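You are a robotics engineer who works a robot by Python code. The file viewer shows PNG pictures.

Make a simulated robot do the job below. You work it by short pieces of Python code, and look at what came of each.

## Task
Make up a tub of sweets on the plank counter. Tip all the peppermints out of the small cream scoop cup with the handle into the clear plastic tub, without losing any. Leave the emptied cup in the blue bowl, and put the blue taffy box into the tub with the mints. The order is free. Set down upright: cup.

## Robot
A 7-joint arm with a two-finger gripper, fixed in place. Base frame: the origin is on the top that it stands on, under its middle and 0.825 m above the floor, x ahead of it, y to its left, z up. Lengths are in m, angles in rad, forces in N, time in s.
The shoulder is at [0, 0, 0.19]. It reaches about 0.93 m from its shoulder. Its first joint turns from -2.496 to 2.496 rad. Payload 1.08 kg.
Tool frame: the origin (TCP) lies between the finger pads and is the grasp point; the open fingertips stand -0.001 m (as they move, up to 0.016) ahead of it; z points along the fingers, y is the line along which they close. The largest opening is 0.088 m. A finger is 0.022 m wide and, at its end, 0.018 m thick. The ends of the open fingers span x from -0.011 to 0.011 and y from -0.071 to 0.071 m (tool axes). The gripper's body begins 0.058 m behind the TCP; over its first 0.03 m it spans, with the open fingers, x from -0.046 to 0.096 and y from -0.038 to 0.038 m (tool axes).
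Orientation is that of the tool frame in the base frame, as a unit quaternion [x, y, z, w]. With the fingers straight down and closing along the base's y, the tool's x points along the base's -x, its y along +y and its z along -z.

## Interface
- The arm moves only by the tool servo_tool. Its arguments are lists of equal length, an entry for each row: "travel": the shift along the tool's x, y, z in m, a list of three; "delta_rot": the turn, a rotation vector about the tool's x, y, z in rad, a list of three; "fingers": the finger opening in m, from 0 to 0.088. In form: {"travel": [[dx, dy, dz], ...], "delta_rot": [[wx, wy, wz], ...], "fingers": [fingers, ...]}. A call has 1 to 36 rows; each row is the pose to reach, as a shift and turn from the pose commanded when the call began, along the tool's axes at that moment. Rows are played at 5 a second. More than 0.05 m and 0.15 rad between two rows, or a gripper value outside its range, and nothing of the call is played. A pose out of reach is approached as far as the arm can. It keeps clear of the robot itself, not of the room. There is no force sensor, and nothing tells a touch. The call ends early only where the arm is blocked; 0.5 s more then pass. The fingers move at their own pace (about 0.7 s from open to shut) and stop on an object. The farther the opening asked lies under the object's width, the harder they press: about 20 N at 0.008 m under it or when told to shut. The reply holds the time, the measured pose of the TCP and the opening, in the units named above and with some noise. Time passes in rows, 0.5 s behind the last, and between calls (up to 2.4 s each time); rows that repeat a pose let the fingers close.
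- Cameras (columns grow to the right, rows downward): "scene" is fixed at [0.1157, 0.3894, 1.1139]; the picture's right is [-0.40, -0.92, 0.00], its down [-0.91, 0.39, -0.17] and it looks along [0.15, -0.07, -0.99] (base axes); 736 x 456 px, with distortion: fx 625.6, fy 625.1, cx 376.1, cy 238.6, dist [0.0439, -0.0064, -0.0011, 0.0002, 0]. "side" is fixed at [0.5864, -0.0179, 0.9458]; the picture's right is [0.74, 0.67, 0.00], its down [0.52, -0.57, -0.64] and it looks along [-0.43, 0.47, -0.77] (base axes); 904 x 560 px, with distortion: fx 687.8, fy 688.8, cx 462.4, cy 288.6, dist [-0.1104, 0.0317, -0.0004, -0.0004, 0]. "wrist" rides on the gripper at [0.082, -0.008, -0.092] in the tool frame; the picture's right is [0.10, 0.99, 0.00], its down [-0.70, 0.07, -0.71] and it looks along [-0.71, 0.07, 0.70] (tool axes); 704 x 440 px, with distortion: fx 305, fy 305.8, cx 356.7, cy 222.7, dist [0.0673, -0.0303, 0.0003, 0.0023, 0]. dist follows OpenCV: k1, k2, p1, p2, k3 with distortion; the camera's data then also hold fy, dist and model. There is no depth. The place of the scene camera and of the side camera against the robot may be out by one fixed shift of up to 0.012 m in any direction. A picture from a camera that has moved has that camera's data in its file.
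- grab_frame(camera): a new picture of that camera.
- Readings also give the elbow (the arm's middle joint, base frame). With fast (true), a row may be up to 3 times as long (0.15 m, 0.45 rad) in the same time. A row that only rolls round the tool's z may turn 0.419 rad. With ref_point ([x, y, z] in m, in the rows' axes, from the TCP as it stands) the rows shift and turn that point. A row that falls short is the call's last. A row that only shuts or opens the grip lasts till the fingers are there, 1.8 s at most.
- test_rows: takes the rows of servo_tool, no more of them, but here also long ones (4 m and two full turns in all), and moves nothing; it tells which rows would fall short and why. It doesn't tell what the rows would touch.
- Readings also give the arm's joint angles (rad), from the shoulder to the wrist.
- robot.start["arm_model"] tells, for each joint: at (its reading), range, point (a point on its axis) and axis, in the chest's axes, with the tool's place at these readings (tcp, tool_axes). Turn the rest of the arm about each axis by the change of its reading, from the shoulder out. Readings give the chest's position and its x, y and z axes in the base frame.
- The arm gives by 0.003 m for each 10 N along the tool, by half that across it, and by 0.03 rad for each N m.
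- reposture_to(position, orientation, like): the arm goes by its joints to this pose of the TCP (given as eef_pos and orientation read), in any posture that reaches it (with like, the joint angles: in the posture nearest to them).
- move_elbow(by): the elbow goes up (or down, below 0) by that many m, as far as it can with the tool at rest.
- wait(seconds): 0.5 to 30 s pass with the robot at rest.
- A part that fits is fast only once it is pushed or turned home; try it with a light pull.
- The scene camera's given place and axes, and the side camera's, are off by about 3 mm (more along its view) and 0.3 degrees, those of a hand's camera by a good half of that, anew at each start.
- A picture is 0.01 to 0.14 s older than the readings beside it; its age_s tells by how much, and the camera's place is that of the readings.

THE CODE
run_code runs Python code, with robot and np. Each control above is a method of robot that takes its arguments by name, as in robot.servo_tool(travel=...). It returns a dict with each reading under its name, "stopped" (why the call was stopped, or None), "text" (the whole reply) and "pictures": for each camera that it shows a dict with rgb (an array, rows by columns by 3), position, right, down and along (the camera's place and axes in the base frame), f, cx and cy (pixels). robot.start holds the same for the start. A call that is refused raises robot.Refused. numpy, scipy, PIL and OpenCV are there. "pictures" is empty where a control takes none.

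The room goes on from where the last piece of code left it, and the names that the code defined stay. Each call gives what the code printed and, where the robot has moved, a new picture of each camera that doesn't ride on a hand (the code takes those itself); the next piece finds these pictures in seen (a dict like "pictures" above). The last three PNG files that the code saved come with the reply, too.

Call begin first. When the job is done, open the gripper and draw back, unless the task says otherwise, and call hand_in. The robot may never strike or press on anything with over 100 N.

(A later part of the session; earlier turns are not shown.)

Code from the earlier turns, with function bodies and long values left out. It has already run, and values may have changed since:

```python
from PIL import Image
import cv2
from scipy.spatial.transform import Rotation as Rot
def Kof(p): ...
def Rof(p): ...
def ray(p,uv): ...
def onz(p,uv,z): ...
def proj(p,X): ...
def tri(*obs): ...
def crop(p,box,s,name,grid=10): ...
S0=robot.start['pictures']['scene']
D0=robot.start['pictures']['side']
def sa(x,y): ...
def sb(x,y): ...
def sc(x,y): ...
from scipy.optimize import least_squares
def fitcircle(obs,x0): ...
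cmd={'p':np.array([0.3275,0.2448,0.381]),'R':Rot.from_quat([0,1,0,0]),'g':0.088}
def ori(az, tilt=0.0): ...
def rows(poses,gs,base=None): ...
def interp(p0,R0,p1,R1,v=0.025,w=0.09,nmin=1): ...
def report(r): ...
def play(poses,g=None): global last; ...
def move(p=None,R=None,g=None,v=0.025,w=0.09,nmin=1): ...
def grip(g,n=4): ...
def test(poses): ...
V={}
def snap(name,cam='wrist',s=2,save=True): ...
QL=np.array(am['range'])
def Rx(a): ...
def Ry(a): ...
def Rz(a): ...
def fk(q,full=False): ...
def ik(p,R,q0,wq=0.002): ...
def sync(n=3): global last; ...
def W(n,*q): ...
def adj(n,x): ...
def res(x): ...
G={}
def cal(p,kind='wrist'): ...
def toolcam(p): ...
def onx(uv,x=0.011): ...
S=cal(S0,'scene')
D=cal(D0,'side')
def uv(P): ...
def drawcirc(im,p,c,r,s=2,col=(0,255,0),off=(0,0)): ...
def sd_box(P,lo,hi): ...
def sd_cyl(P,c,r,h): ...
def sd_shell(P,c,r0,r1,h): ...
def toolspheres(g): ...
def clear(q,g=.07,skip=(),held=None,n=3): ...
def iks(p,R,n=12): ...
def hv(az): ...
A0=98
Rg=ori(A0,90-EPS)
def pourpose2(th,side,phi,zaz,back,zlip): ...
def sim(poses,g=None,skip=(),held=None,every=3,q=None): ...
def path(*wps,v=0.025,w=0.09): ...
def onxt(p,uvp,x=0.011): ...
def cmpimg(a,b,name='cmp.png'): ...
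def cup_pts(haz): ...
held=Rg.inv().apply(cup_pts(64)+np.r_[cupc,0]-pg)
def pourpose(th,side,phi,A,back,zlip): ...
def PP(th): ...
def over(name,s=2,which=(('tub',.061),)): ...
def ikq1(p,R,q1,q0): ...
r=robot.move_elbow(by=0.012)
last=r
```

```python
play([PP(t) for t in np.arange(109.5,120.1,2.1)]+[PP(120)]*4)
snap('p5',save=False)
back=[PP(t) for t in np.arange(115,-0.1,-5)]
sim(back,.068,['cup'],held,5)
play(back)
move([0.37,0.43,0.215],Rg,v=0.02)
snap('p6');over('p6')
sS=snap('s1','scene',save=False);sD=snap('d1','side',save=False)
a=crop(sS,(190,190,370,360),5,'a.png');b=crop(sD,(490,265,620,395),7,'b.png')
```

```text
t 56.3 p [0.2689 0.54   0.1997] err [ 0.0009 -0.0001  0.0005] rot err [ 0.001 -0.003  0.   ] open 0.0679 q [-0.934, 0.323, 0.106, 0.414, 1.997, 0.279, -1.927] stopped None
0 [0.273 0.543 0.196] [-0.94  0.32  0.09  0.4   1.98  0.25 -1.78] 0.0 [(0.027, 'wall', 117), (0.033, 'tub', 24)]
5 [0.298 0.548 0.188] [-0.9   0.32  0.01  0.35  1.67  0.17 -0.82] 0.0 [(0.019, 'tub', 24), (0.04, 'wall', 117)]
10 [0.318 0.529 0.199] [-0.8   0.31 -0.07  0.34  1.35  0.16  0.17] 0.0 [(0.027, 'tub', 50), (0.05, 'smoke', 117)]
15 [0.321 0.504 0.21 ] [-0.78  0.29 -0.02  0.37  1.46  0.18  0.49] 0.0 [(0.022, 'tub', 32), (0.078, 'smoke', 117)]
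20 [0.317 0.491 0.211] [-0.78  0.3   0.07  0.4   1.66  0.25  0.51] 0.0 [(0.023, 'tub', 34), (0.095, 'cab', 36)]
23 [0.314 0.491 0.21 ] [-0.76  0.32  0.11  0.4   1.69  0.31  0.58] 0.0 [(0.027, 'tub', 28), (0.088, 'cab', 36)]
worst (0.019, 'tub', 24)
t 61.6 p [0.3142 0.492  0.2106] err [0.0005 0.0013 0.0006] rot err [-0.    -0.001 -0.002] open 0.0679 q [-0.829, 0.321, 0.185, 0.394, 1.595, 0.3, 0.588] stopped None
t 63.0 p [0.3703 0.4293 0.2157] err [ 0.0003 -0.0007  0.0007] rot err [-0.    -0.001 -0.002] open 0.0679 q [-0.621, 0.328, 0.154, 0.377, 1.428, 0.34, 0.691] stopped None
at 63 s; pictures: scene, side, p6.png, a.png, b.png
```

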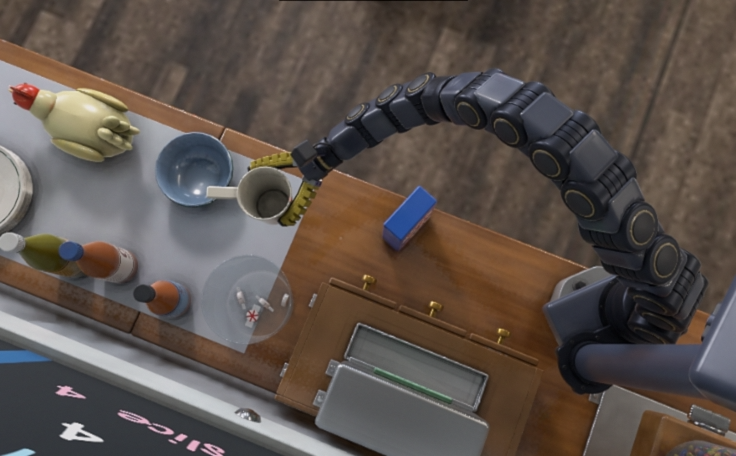

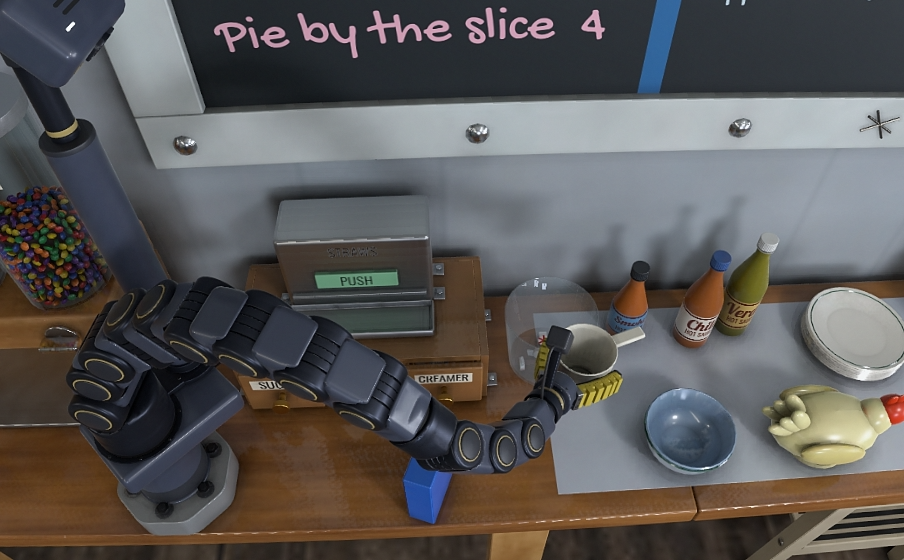

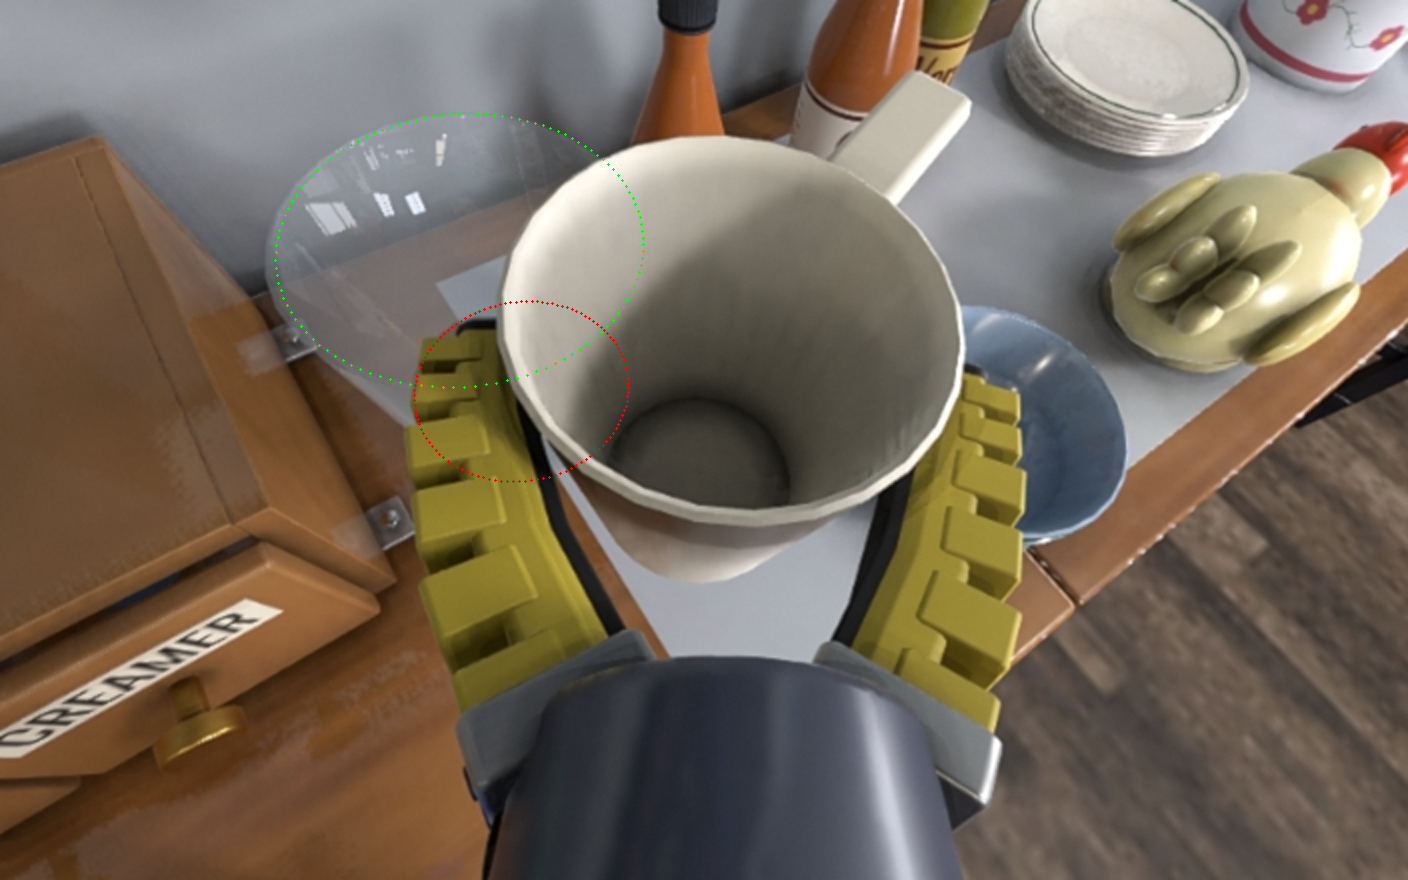

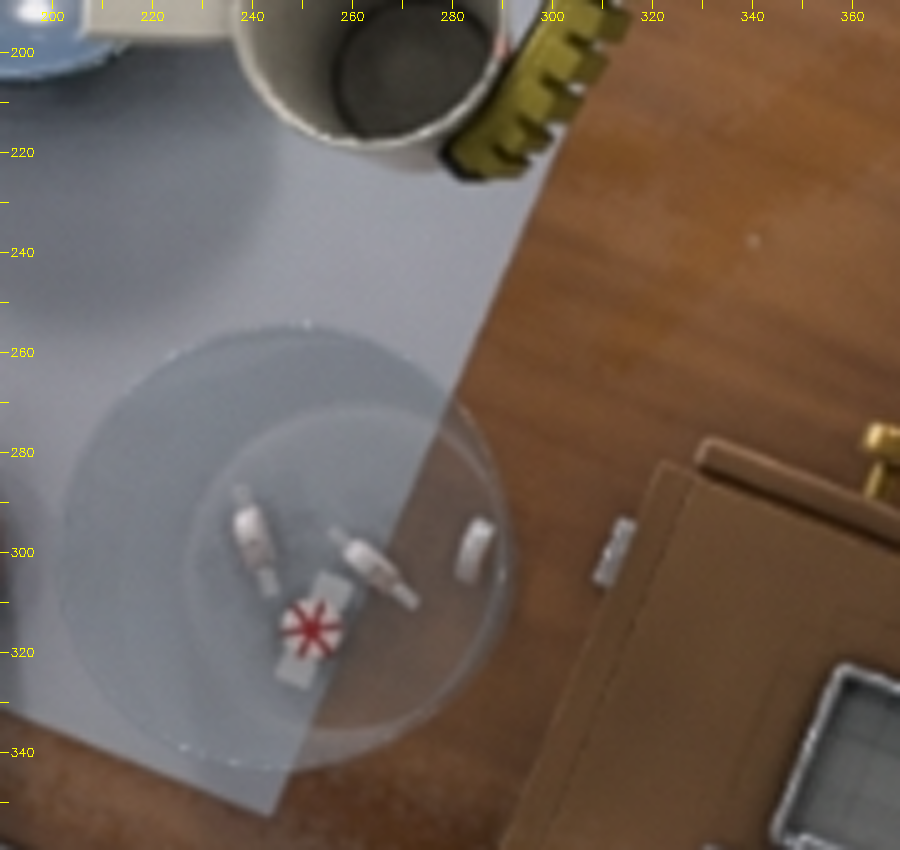

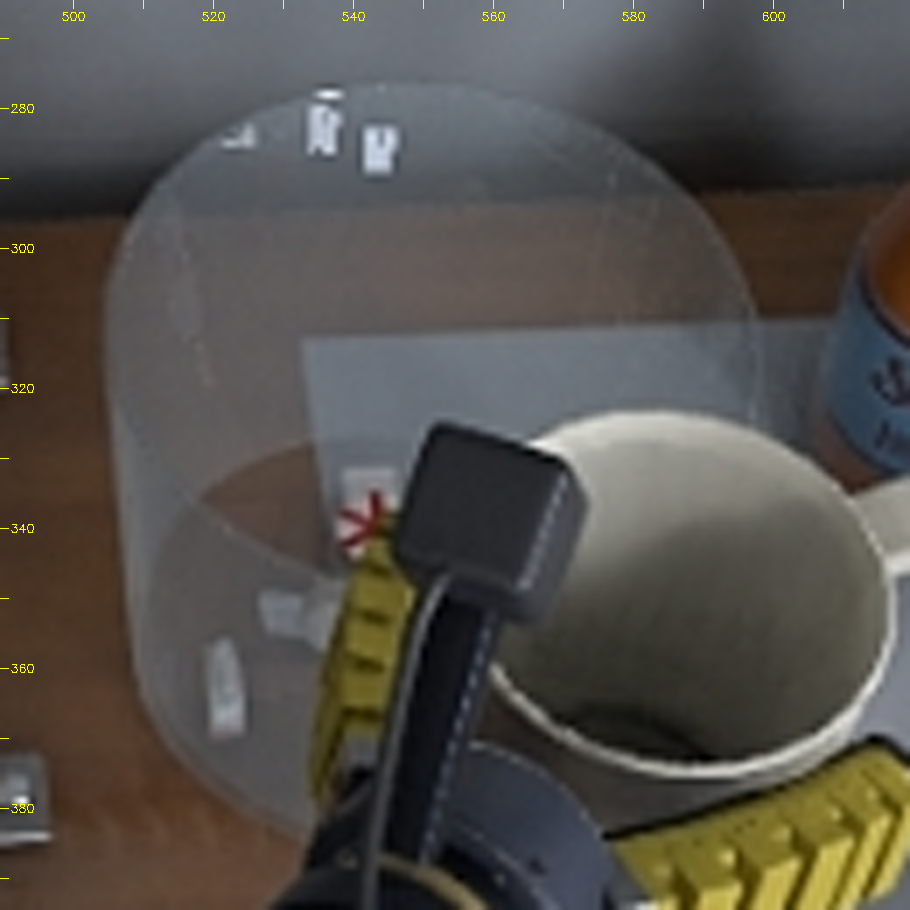

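```python
for n,o in {'tail':[(S,(138,129)),(D,(764,410))],'tail2':[(S,(131,147)),(D,(779,393))],'tail3':[(S,(130,121)),(D,(770,430))]}.items():
    P,e=tri(*o);d=P-G['bowl'][:3];print(n,P,e,np.hypot(*d[:2]),np.degrees(np.arctan2(d[1],d[0])))
p6=cal(V['p6']);pt=np.array(last['eef_pos'])
rim=[sc(*q) for q in [(498,305),(715,136),(965,345),(755,524),(560,182),(935,250),(575,460),(900,480)]]
for dz in (0.023,0.025,0.027):
    P=np.array([onz(p6,a,pt[2]+dz) for a in rim]);s=least_squares(lambda x:np.hypot(*(P[:,:2]-x[:2]).T)-x[2],[*pt[:2],.04])
    print(dz,Rz(-np.radians(A0))@np.r_[s.x[:2]-pt[:2],0],s.x[2],np.abs(s.fun).max())
AB=68;Rb=ori(AB,70);pb=np.r_[G['bowl'][:2],0.068]-0.010*hv(AB)
Pb=path((pb+[-0.015,-0.02,0.11],Rb),(pb+[0,0,0.07],Rb),(pb,Rb),v=0.018)
sim(Pb,.068,['cup'],held,2);test(Pb)
```

```text
tail [0.5825 0.5956 0.1276] [0.0004, 0.0004] 0.0861275785759248 33.66761617902639
tail2 [0.5758 0.6289 0.1184] [0.0147, 0.0147] 0.10392633258644886 51.302301561430205
tail3 [0.6099 0.6046 0.0942] [0.0086, 0.0086] 0.11413921326474108 29.80881375335516
0.023 [0.0102 0.0021 0.    ] 0.04091210815200744 0.0005679235754594558
0.025 [0.0087 0.0023 0.    ] 0.039974194730786915 0.0005549039327593652
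0.027 [0.0071 0.0025 0.    ] 0.03903628132036046 0.0005418842417584807
0 [0.376 0.435 0.213] [-0.63  0.33  0.16  0.37  1.45  0.34  0.69] 0.0 [(0.059, 'tub', 32), (0.103, 'cab', 35)]
2 [0.395 0.448 0.207] [-0.67  0.34  0.16  0.36  1.53  0.32  0.7 ] 0.0 [(0.064, 'tub', 33), (0.101, 'bowl', 27)]
4 [0.418 0.465 0.2  ] [-0.72  0.36  0.17  0.34  1.63  0.29  0.71] 0.0 [(0.076, 'tub', 34), (0.084, 'bowl', 28)]
6 [0.444 0.483 0.193] [-0.77  0.38  0.17  0.31  1.74  0.26  0.74] 0.0 [(0.074, 'bowl', 30), (0.093, 'tub', 24)]
8 [0.467 0.501 0.186] [-0.82  0.41  0.17  0.28  1.83  0.24  0.77] 0.0 [(0.067, 'bowl', 33), (0.104, 'tub', 24)]
10 [0.486 0.514 0.18 ] [-0.84  0.43  0.16  0.24  1.9   0.21  0.82] 0.0 [(0.061, 'bowl', 38), (0.098, 'hen', 117)]
12 [0.495 0.523 0.17 ] [-0.84  0.45  0.14  0.22  1.91  0.2   0.86] 0.0 [(0.053, 'bowl', 38), (0.082, 'hen', 117)]
14 [0.504 0.535 0.146] [-0.81  0.5   0.11  0.17  1.89  0.19  0.96] 0.0 [(0.04, 'bowl', 38), (0.055, 'hen', 117)]
16 [0.507 0.539 0.13 ] [-0.79  0.52  0.09  0.15  1.87  0.19  1.  ] 0.0 [(0.036, 'bowl', 38), (0.043, 'hen', 117)]
18 [0.507 0.539 0.103] [-0.79  0.55  0.08  0.13  1.9   0.19  0.99] 0.0 [(0.028, 'bowl', 16), (0.04, 'hen', 117)]
20 [0.507 0.539 0.076] [-0.77  0.59  0.07  0.1   1.89  0.19  1.01] 0.0 [(0.01, 'bowl', 16), (0.015, 'counter', 36)]
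21 [0.507 0.539 0.068] [-0.77  0.6   0.07  0.09  1.89  0.18  1.03] 0.0 [(0.007, 'bowl', 24), (0.007, 'counter', 36)]
worst (0.007, 'bowl', 24)
every row is in reach
at 63 s; pictures: scene, side
```

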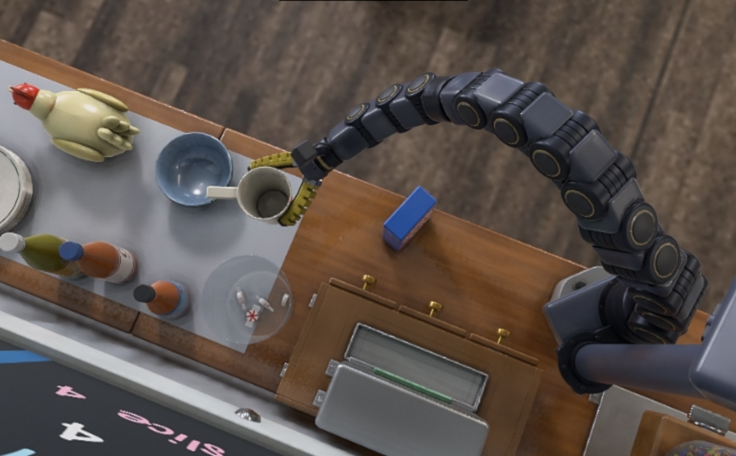

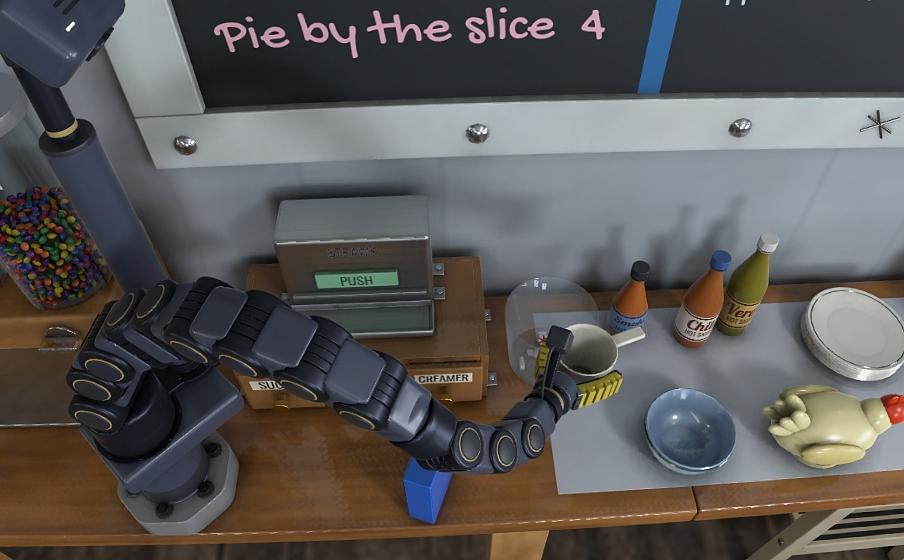

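```python
ims=[crop(V['p6'],(545,80,665,200),6,'a.png'),crop(V['v7'],(530,0,650,120),6,'a.png')]
ims2=[crop(S0,(80,90,160,170),9,'a.png'),crop(D0,(750,370,840,460),8,'a.png')]
Image.fromarray(np.vstack([np.hstack(ims),np.hstack(ims2)])).save('a.png')
```

```text
at 63 s; pictures: a.png
```

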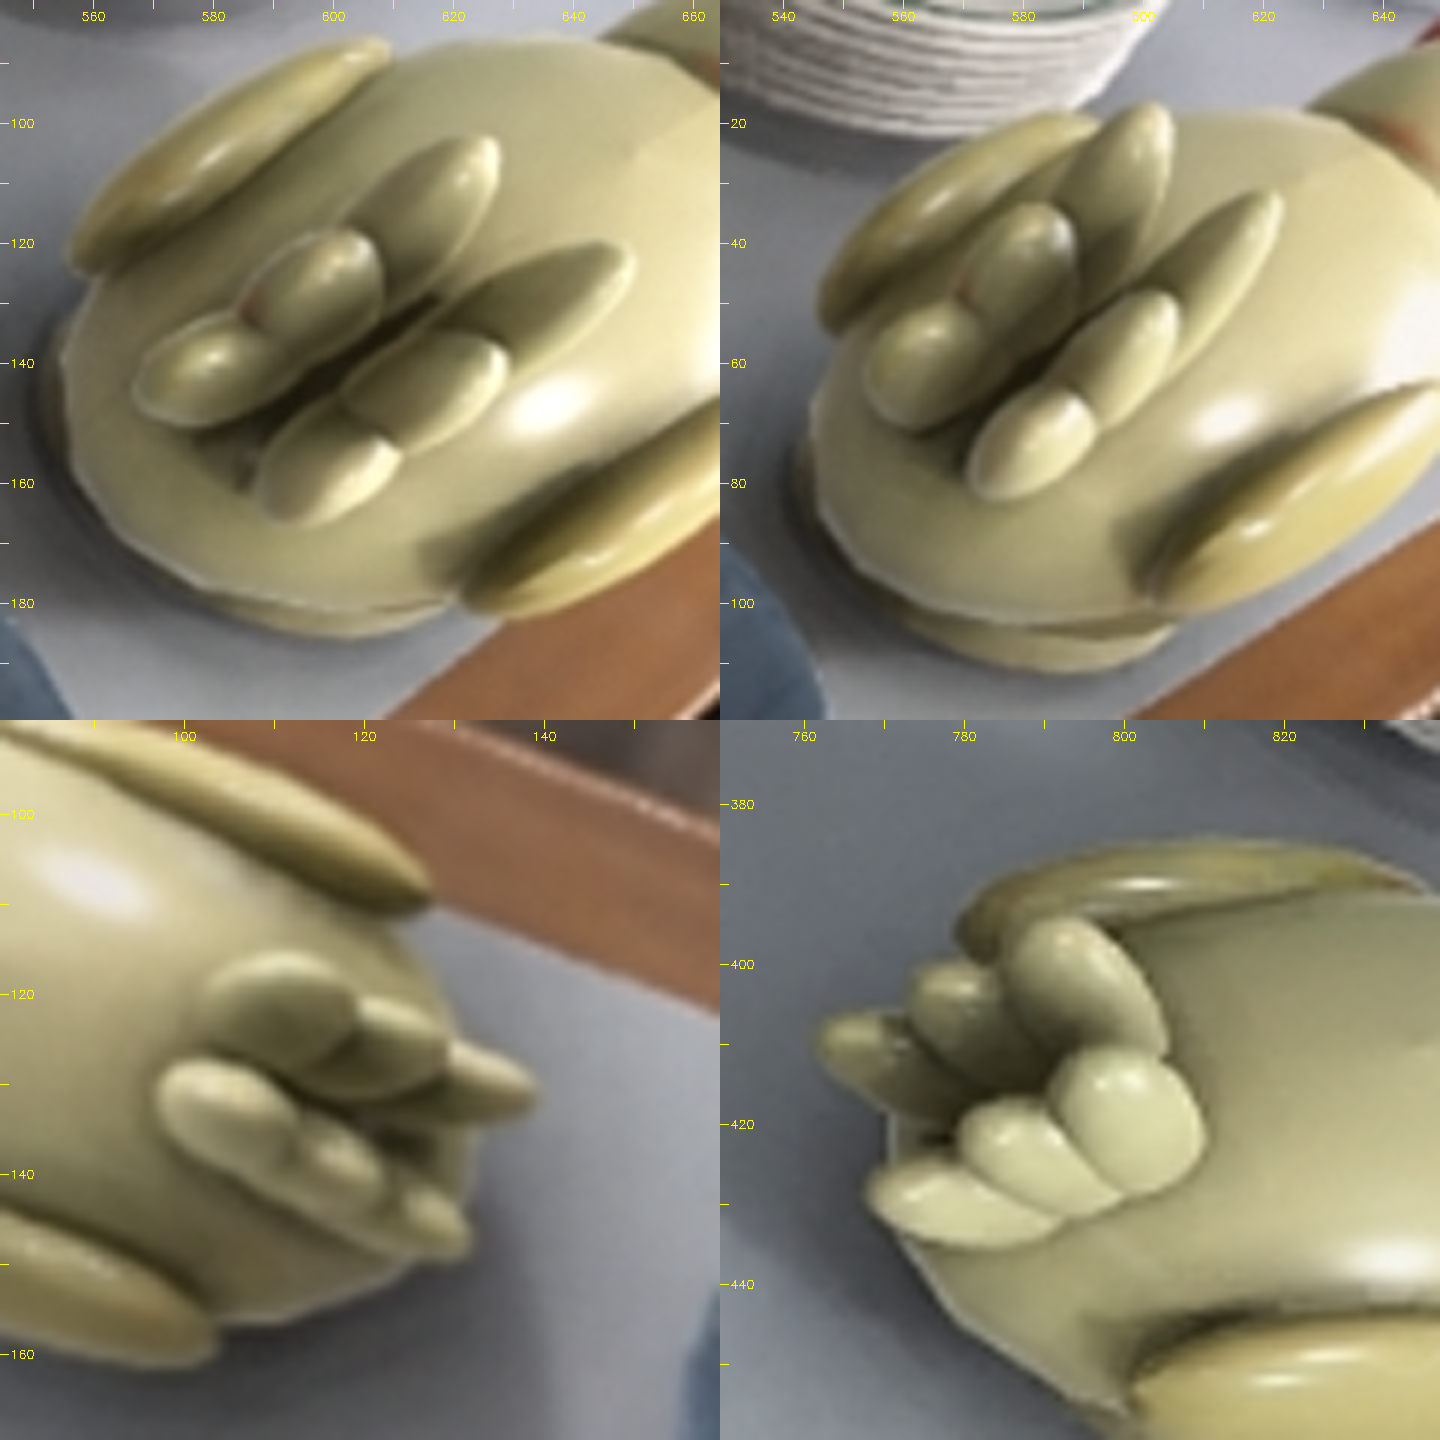

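```python
for n,o in {'front':[(S,(138.5,131.5)),(D,(768,429)),(p6,(601,157))],'back':[(S,(131,148)),(D,(762,410)),(p6,(575,142))]}.items():
    P,e=tri(*o);d=P-G['bowl'][:3];print(n,P,e,np.hypot(*d[:2]),np.degrees(np.arctan2(d[1],d[0])))
```

```text
front [0.6002 0.6059 0.0852] [0.0016, 0.0029, 0.0029] 0.10660020786078168 32.988503699800745
back [0.5798 0.6285 0.0806] [0.0019, 0.0003, 0.0017] 0.10615795304916505 49.46907955409179
at 63 s; pictures: none, as the robot has not moved
```

```python
AB=64;Rb=ori(AB,70);pb=np.r_[G['bowl'][:2],0.068]-0.0085*hv(AB)-0.002*hv(AB+90)
Pb=path((pb+[-0.012,-0.018,0.11],Rb),(pb+[0,0,0.06],Rb),v=0.016)
sim(Pb,.068,['cup'],held,0)
play(Pb)
snap('b1');over('b1',which=(('bowl',.04),))
sS=snap('s2','scene',save=False);sD=snap('d2','side',save=False)
def fixover(p,kind,box,s,name):
    pc=cal(p,kind);im=crop(p,box,s,name)
    pt=np.array(last['eef_pos']);c=pt+0.0085*hv(AB)+0.002*hv(AB+90)
    drawcirc(im,pc,G['bowl'],G['bowl'][3],s,off=box[:2]);drawcirc(im,pc,c+[0,0,.025],.04,s,(255,0,0),off=box[:2]);return im
Image.fromarray(np.hstack([fixover(sS,'scene',(110,95,260,245),5,'a.png'),fixover(sD,'side',(630,340,780,490),5,'a.png')])).save('a.png')
```

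```text
worst (0.033, 'bowl', 27)
t 67.3 p [0.509  0.539  0.1297] err [ 0.0001 -0.0003  0.0017] rot err [ 0.    -0.    -0.001] open 0.0679 q [-0.944, 0.525, 0.178, 0.148, 1.918, 0.176, 0.977] stopped None
at 67 s; pictures: scene, side, b1.png, a.png
```

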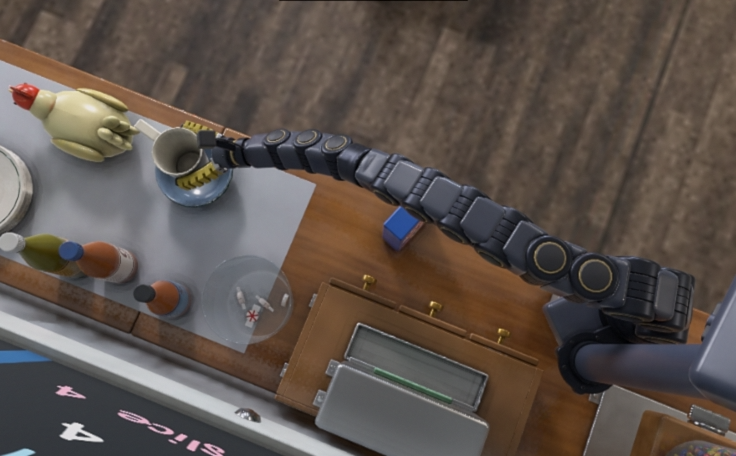

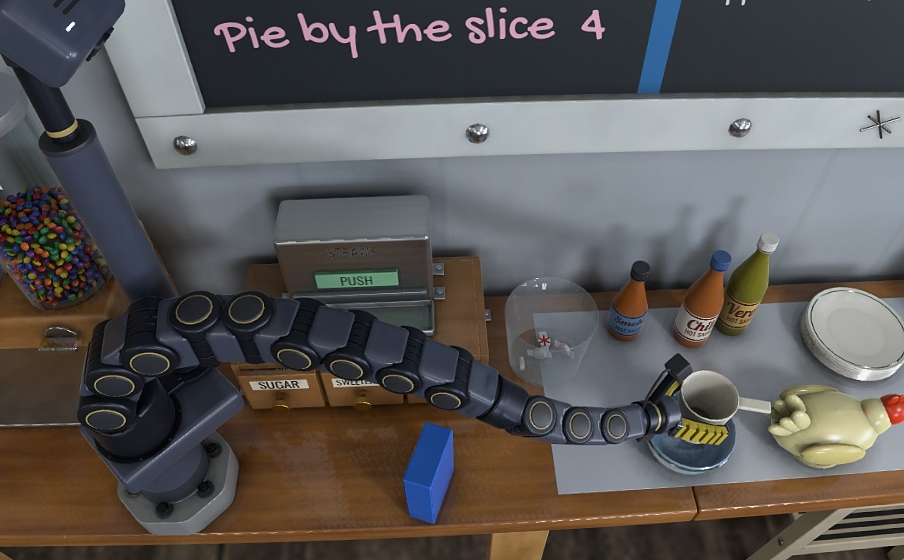

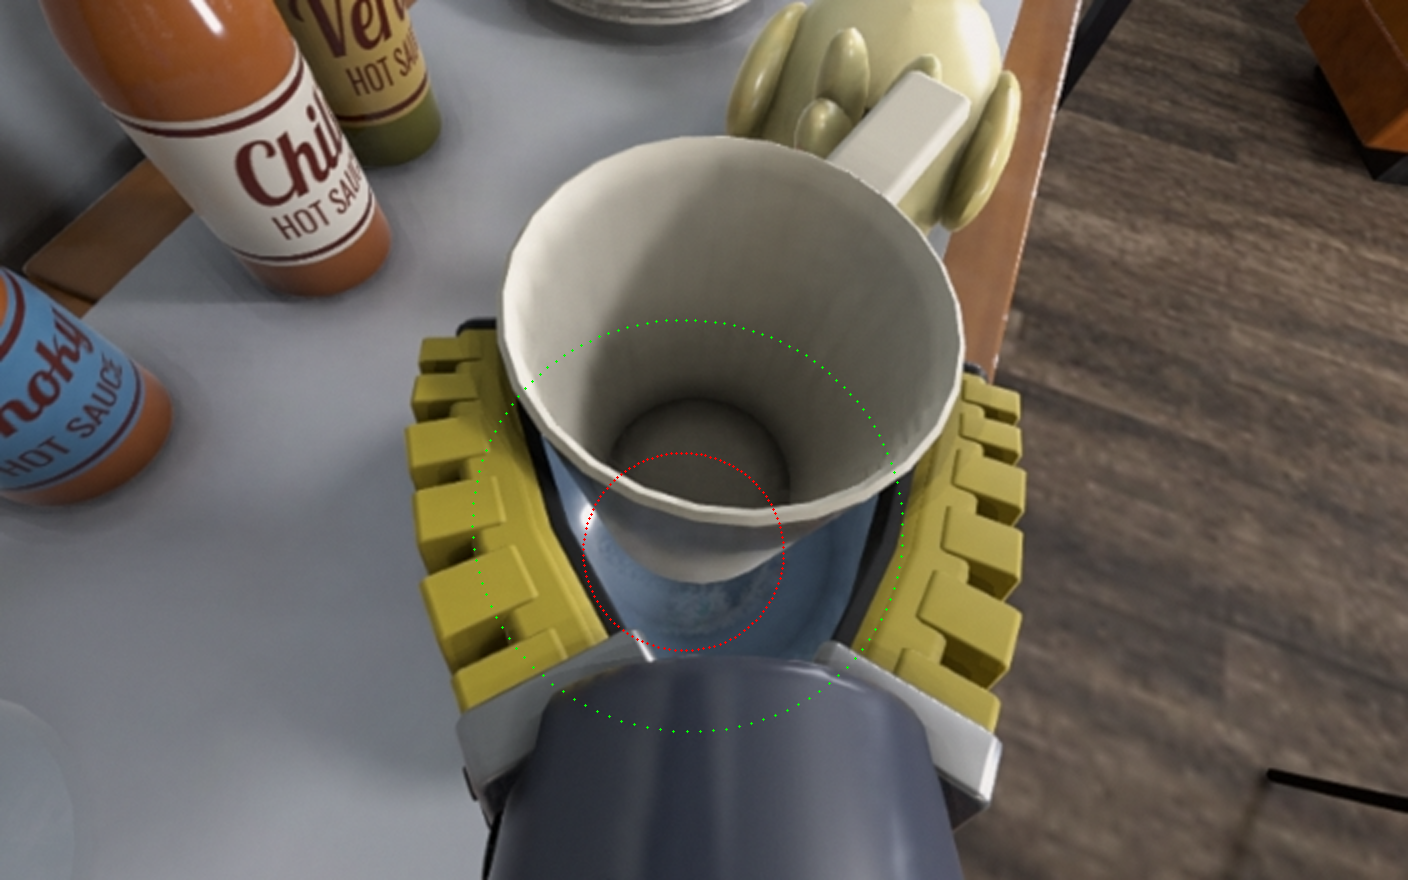

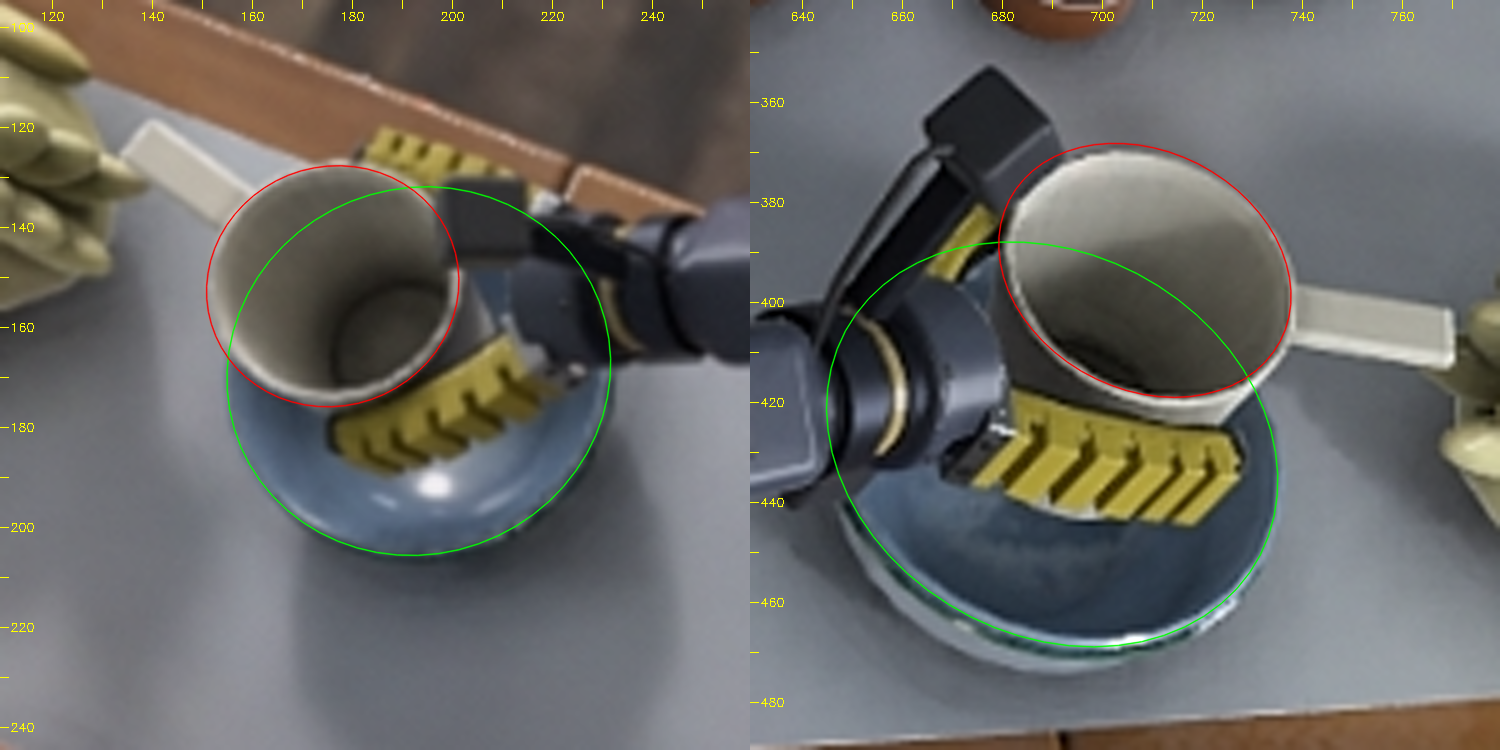

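```python
def gray(p): return cv2.cvtColor(p['rgb'],cv2.COLOR_RGB2GRAY).astype(np.float32)
def shift(a,b,box):
    x0,y0,x1,y1=box;A_=gray(a)[y0:y1,x0:x1];B_=gray(b)[y0:y1,x0:x1]
    M=np.eye(2,3,dtype=np.float32)
    try: cc,M=cv2.findTransformECC(A_,B_,M,cv2.MOTION_TRANSLATION,(3,100,1e-5),None,3)
    except Exception as e: return np.array([np.nan,np.nan])
    return M[:,2].round(2)
move(pb+[0,0,0.012],v=0.01)
prev=snap('b2');over('b2',which=(('bowl',.04),));ref=prev
for z in (0.077,0.074,0.071):
    move(np.r_[pb[:2],z],nmin=2)
    p=snap('b3',save=False)
    print(z,'cup bottom',shift(ref,p,(320,190,400,235)),'rim',shift(ref,p,(340,248,400,268)),'bg step',shift(prev,p,(20,60,200,180)));prev=p
over('b3',which=(('bowl',.04),))
```

```text
t 69.0 p [0.5085 0.5398 0.0794] err [-0.0004  0.0005 -0.0006] rot err [ 0.003 -0.001  0.002] open 0.0679 q [-0.939, 0.585, 0.166, 0.101, 1.96, 0.18, 1.004] stopped None
t 69.7 p [0.5095 0.5404 0.0768] err [ 0.0006  0.0011 -0.0002] rot err [ 0.001 -0.001  0.   ] open 0.0679 q [-0.935, 0.588, 0.164, 0.099, 1.958, 0.178, 1.007] stopped None
0.077 cup bottom [-0.04  0.04] rim [-0.01 -0.04] bg step [-3.83 -3.95]
t 70.4 p [0.509  0.5399 0.0742] err [0.0001 0.0006 0.0002] rot err [ 0.    -0.    -0.001] open 0.0679 q [-0.93, 0.592, 0.161, 0.096, 1.958, 0.178, 1.012] stopped None
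0.074 cup bottom [-0.07  0.07] rim [-0.03 -0.07] bg step [-3.06 -3.75]
t 71.1 p [0.5082 0.5397 0.0712] err [-0.0007  0.0004  0.0002] rot err [ 0.    -0.    -0.001] open 0.0679 q [-0.937, 0.595, 0.164, 0.094, 1.965, 0.18, 1.007] stopped None
0.071 cup bottom [-0.06  0.15] rim [-0.01 -0.14] bg step [-2.39 -5.12]
at 71 s; pictures: scene, side, b2.png, b3.png
```

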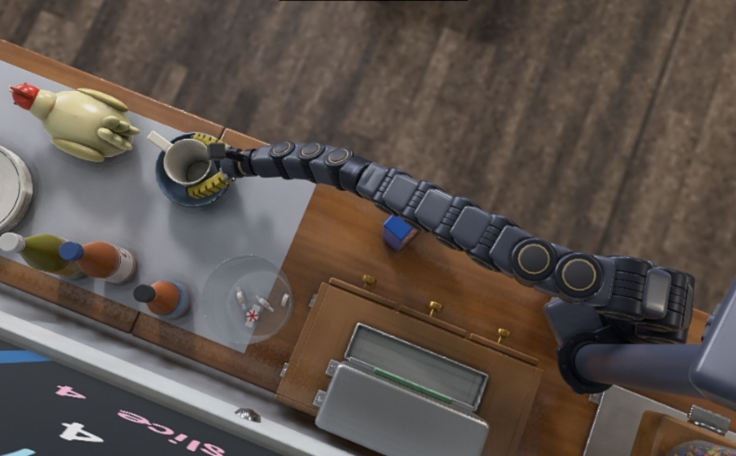

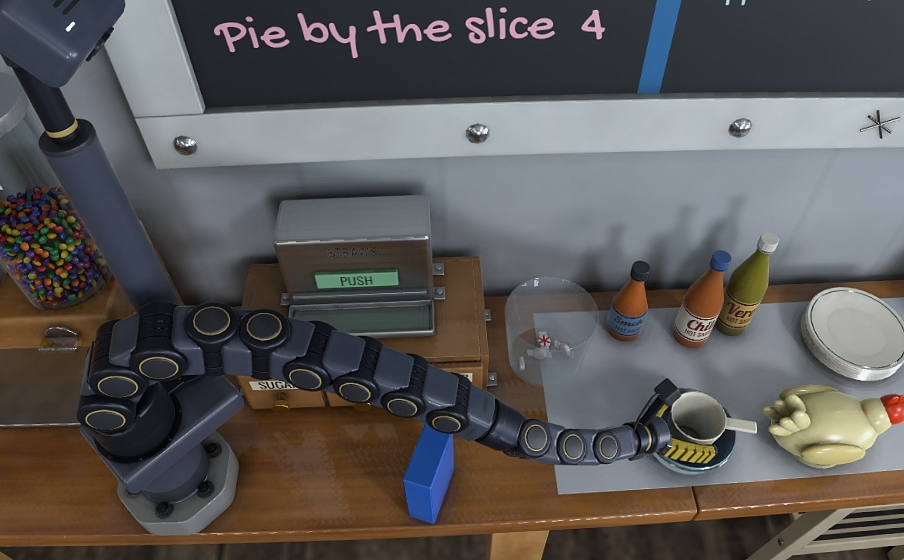

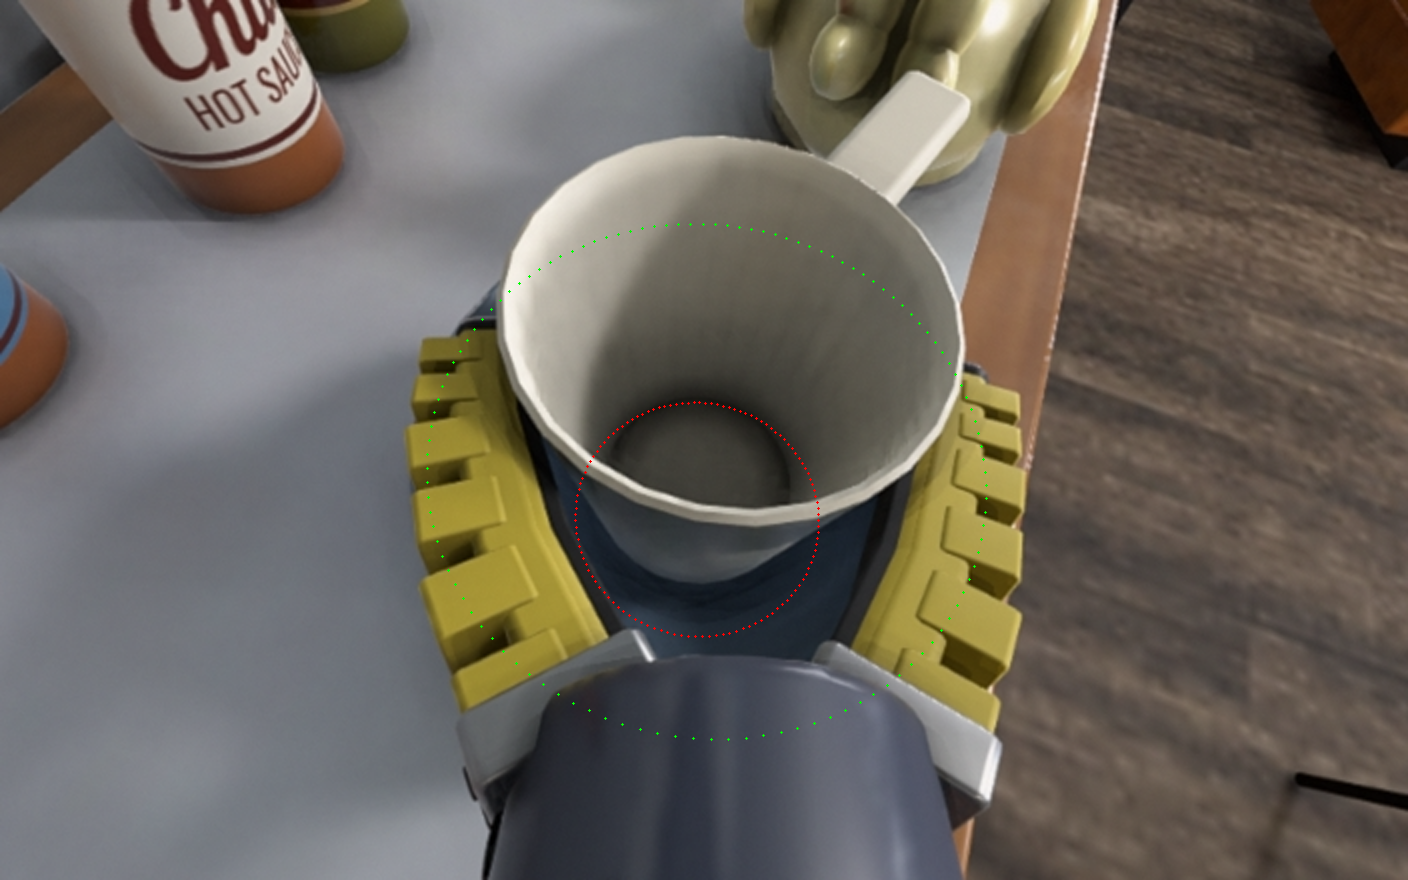

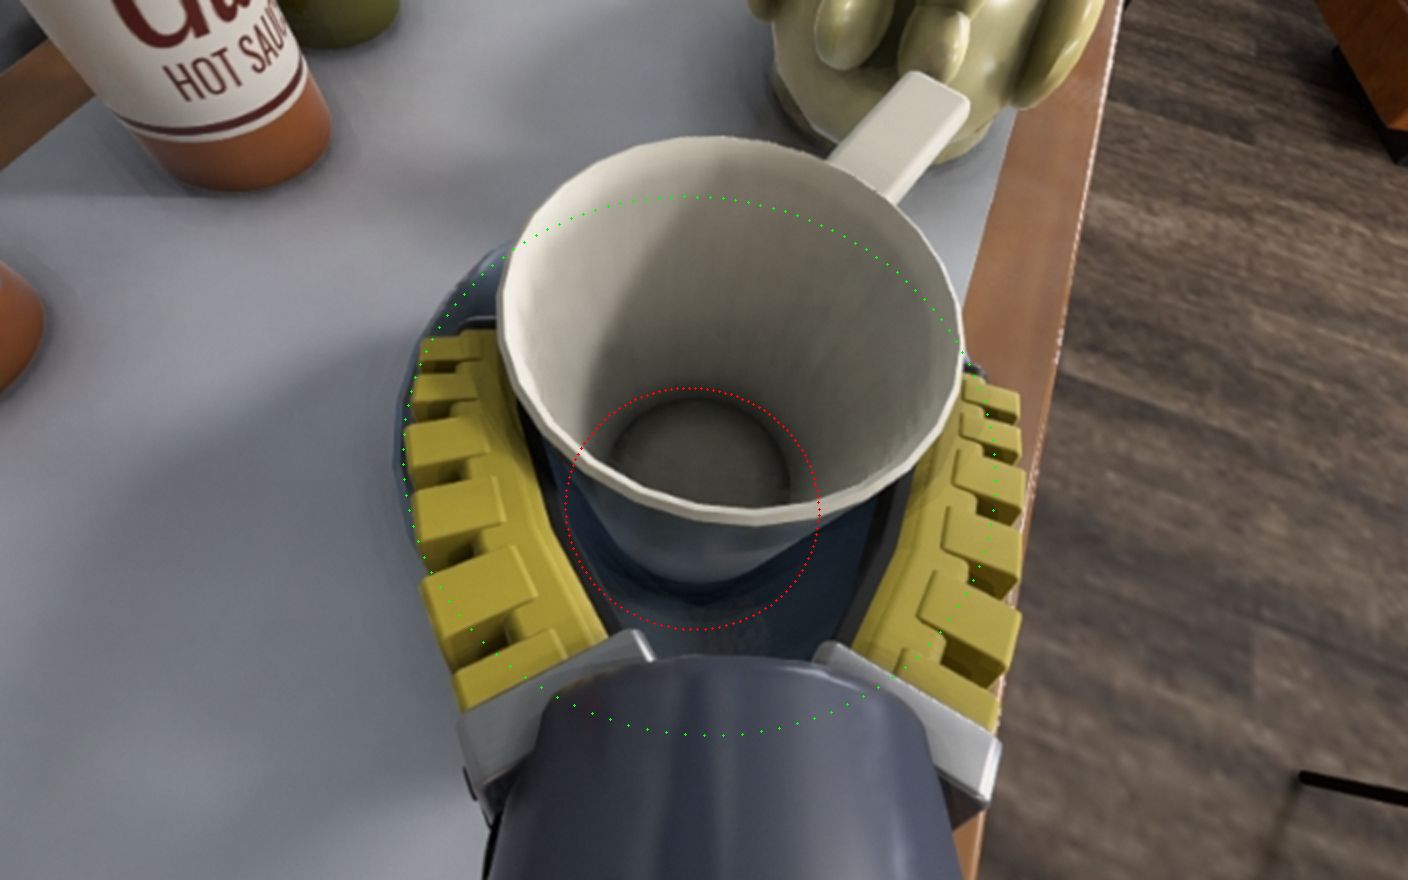

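```python
for z in (0.069,0.067,0.065,0.063):
    r=move(np.r_[pb[:2],z],nmin=2)
    p=snap('b3',save=False)
    cb=shift(ref,p,(320,190,400,235));bg=shift(prev,p,(20,40,190,170))
    print(z,'cup bottom',cb,'rim',shift(ref,p,(340,248,400,268)),'bg step',bg);prev=p
    if np.linalg.norm(cb)>0.6 or np.linalg.norm(bg)<1.8 or r['eef_pos'][2]-z>0.0015: break
over('b3',which=(('bowl',.04),))
```

```text
t 71.8 p [0.5093 0.5394 0.0694] err [0.0004 0.0001 0.0004] rot err [ 0.001 -0.001  0.   ] open 0.0679 q [-0.935, 0.599, 0.162, 0.093, 1.965, 0.18, 1.009] stopped None
0.069 cup bottom [-0.12  0.19] rim [-0.03 -0.14] bg step [-0.9  -2.32]
t 72.5 p [0.5082 0.5381 0.0676] err [-0.0007 -0.0012  0.0006] rot err [ 0.001 -0.001  0.   ] open 0.0679 q [-0.934, 0.6, 0.161, 0.091, 1.967, 0.18, 1.011] stopped None
0.067 cup bottom [-0.16  0.22] rim [-0.02 -0.19] bg step [-1.68 -2.64]
t 73.2 p [0.5084 0.5389 0.0658] err [-0.0005 -0.0004  0.0008] rot err [ 0.001 -0.001  0.   ] open 0.0679 q [-0.932, 0.604, 0.159, 0.087, 1.967, 0.178, 1.012] stopped None
0.065 cup bottom [-0.21  0.27] rim [-0.12 -0.23] bg step [-2.12 -3.55]
t 73.9 p [0.5097 0.5407 0.065 ] err [0.0008 0.0014 0.002 ] rot err [ 0.003 -0.002 -0.002] open 0.0679 q [-0.923, 0.606, 0.152, 0.084, 1.963, 0.176, 1.021] stopped None
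0.063 cup bottom [-0.21  0.34] rim [-0.02 -0.23] bg step [-1.17  0.53]
at 74 s; pictures: scene, side, b3.png
```

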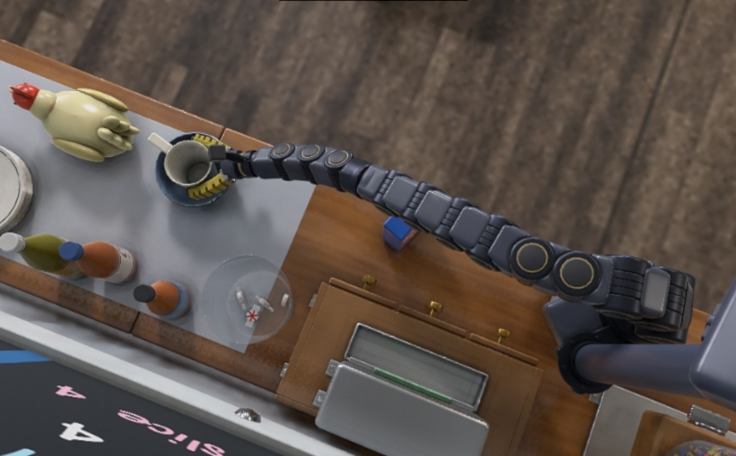

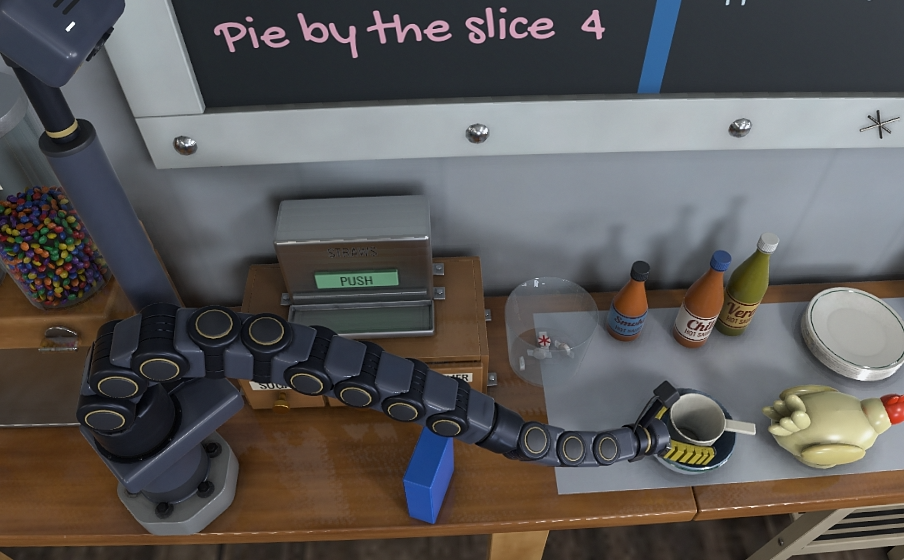

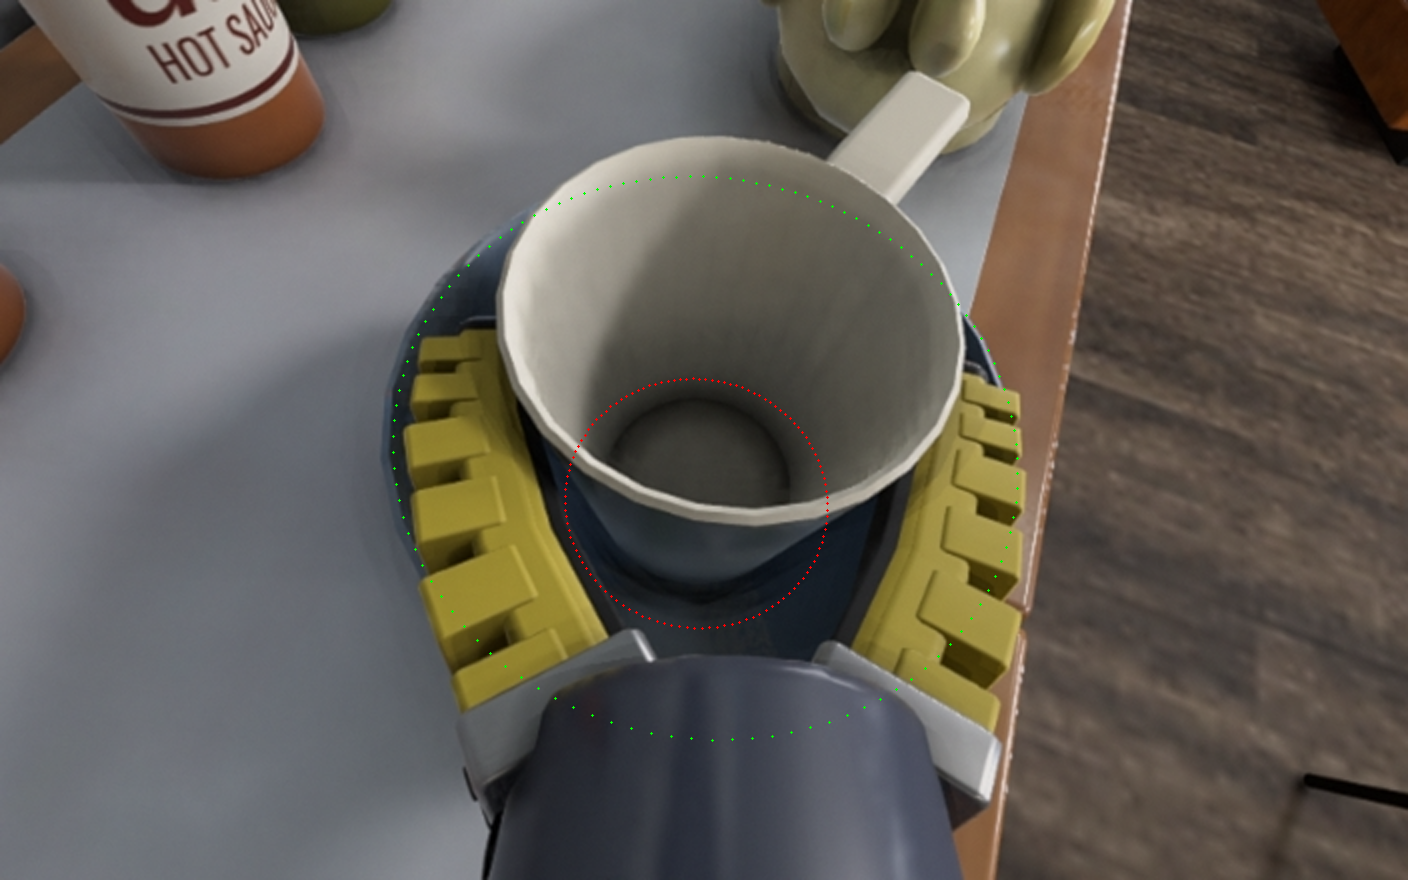

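```python
move(np.r_[pb[:2],0.0645],nmin=1)
grip(0.0745,4)
snap('b4');over('b4',which=(('bowl',.04),))
p0=cmd['p'].copy()
move(p0-0.005*hv(AB)+[0,0,0.007],nmin=3)
move(p0-0.035*hv(AB)+[0,0,0.035],v=0.01)
move(p0-0.07*hv(AB)+[0,0,0.10],v=0.018)
snap('b5');over('b5',which=(('bowl',.04),))
```

```text
t 74.3 p [0.5097 0.5407 0.065 ] err [0.0008 0.0014 0.0005] rot err [-0.    -0.002 -0.001] open 0.0679 q [-0.923, 0.606, 0.152, 0.084, 1.962, 0.176, 1.021] stopped None
t 75.5 p [0.5098 0.5406 0.0646] err [0.0009 0.0013 0.0001] rot err [ 0.001 -0.001  0.   ] open 0.0722 q [-0.922, 0.606, 0.15, 0.084, 1.962, 0.176, 1.023] stopped None
t 76.5 p [0.5062 0.5358 0.0706] err [-0.0005  0.001  -0.0009] rot err [ 0.002 -0.002  0.003] open 0.0727 q [-0.977, 0.588, 0.194, 0.108, 1.99, 0.188, 0.969] stopped None
t 78.2 p [0.4931 0.5096 0.102 ] err [-0.0005  0.0017  0.0025] rot err [ 0.002 -0.004 -0.003] open 0.0755 q [-1.11, 0.518, 0.321, 0.188, 1.991, 0.223, 0.789] stopped None
t 79.8 p [0.4787 0.4773 0.1656] err [0.0005 0.0009 0.0011] rot err [ 0.    -0.002  0.002] open 0.0755 q [-1.124, 0.407, 0.415, 0.274, 1.862, 0.208, 0.604] stopped None
at 80 s; pictures: scene, side, b4.png, b5.png
```

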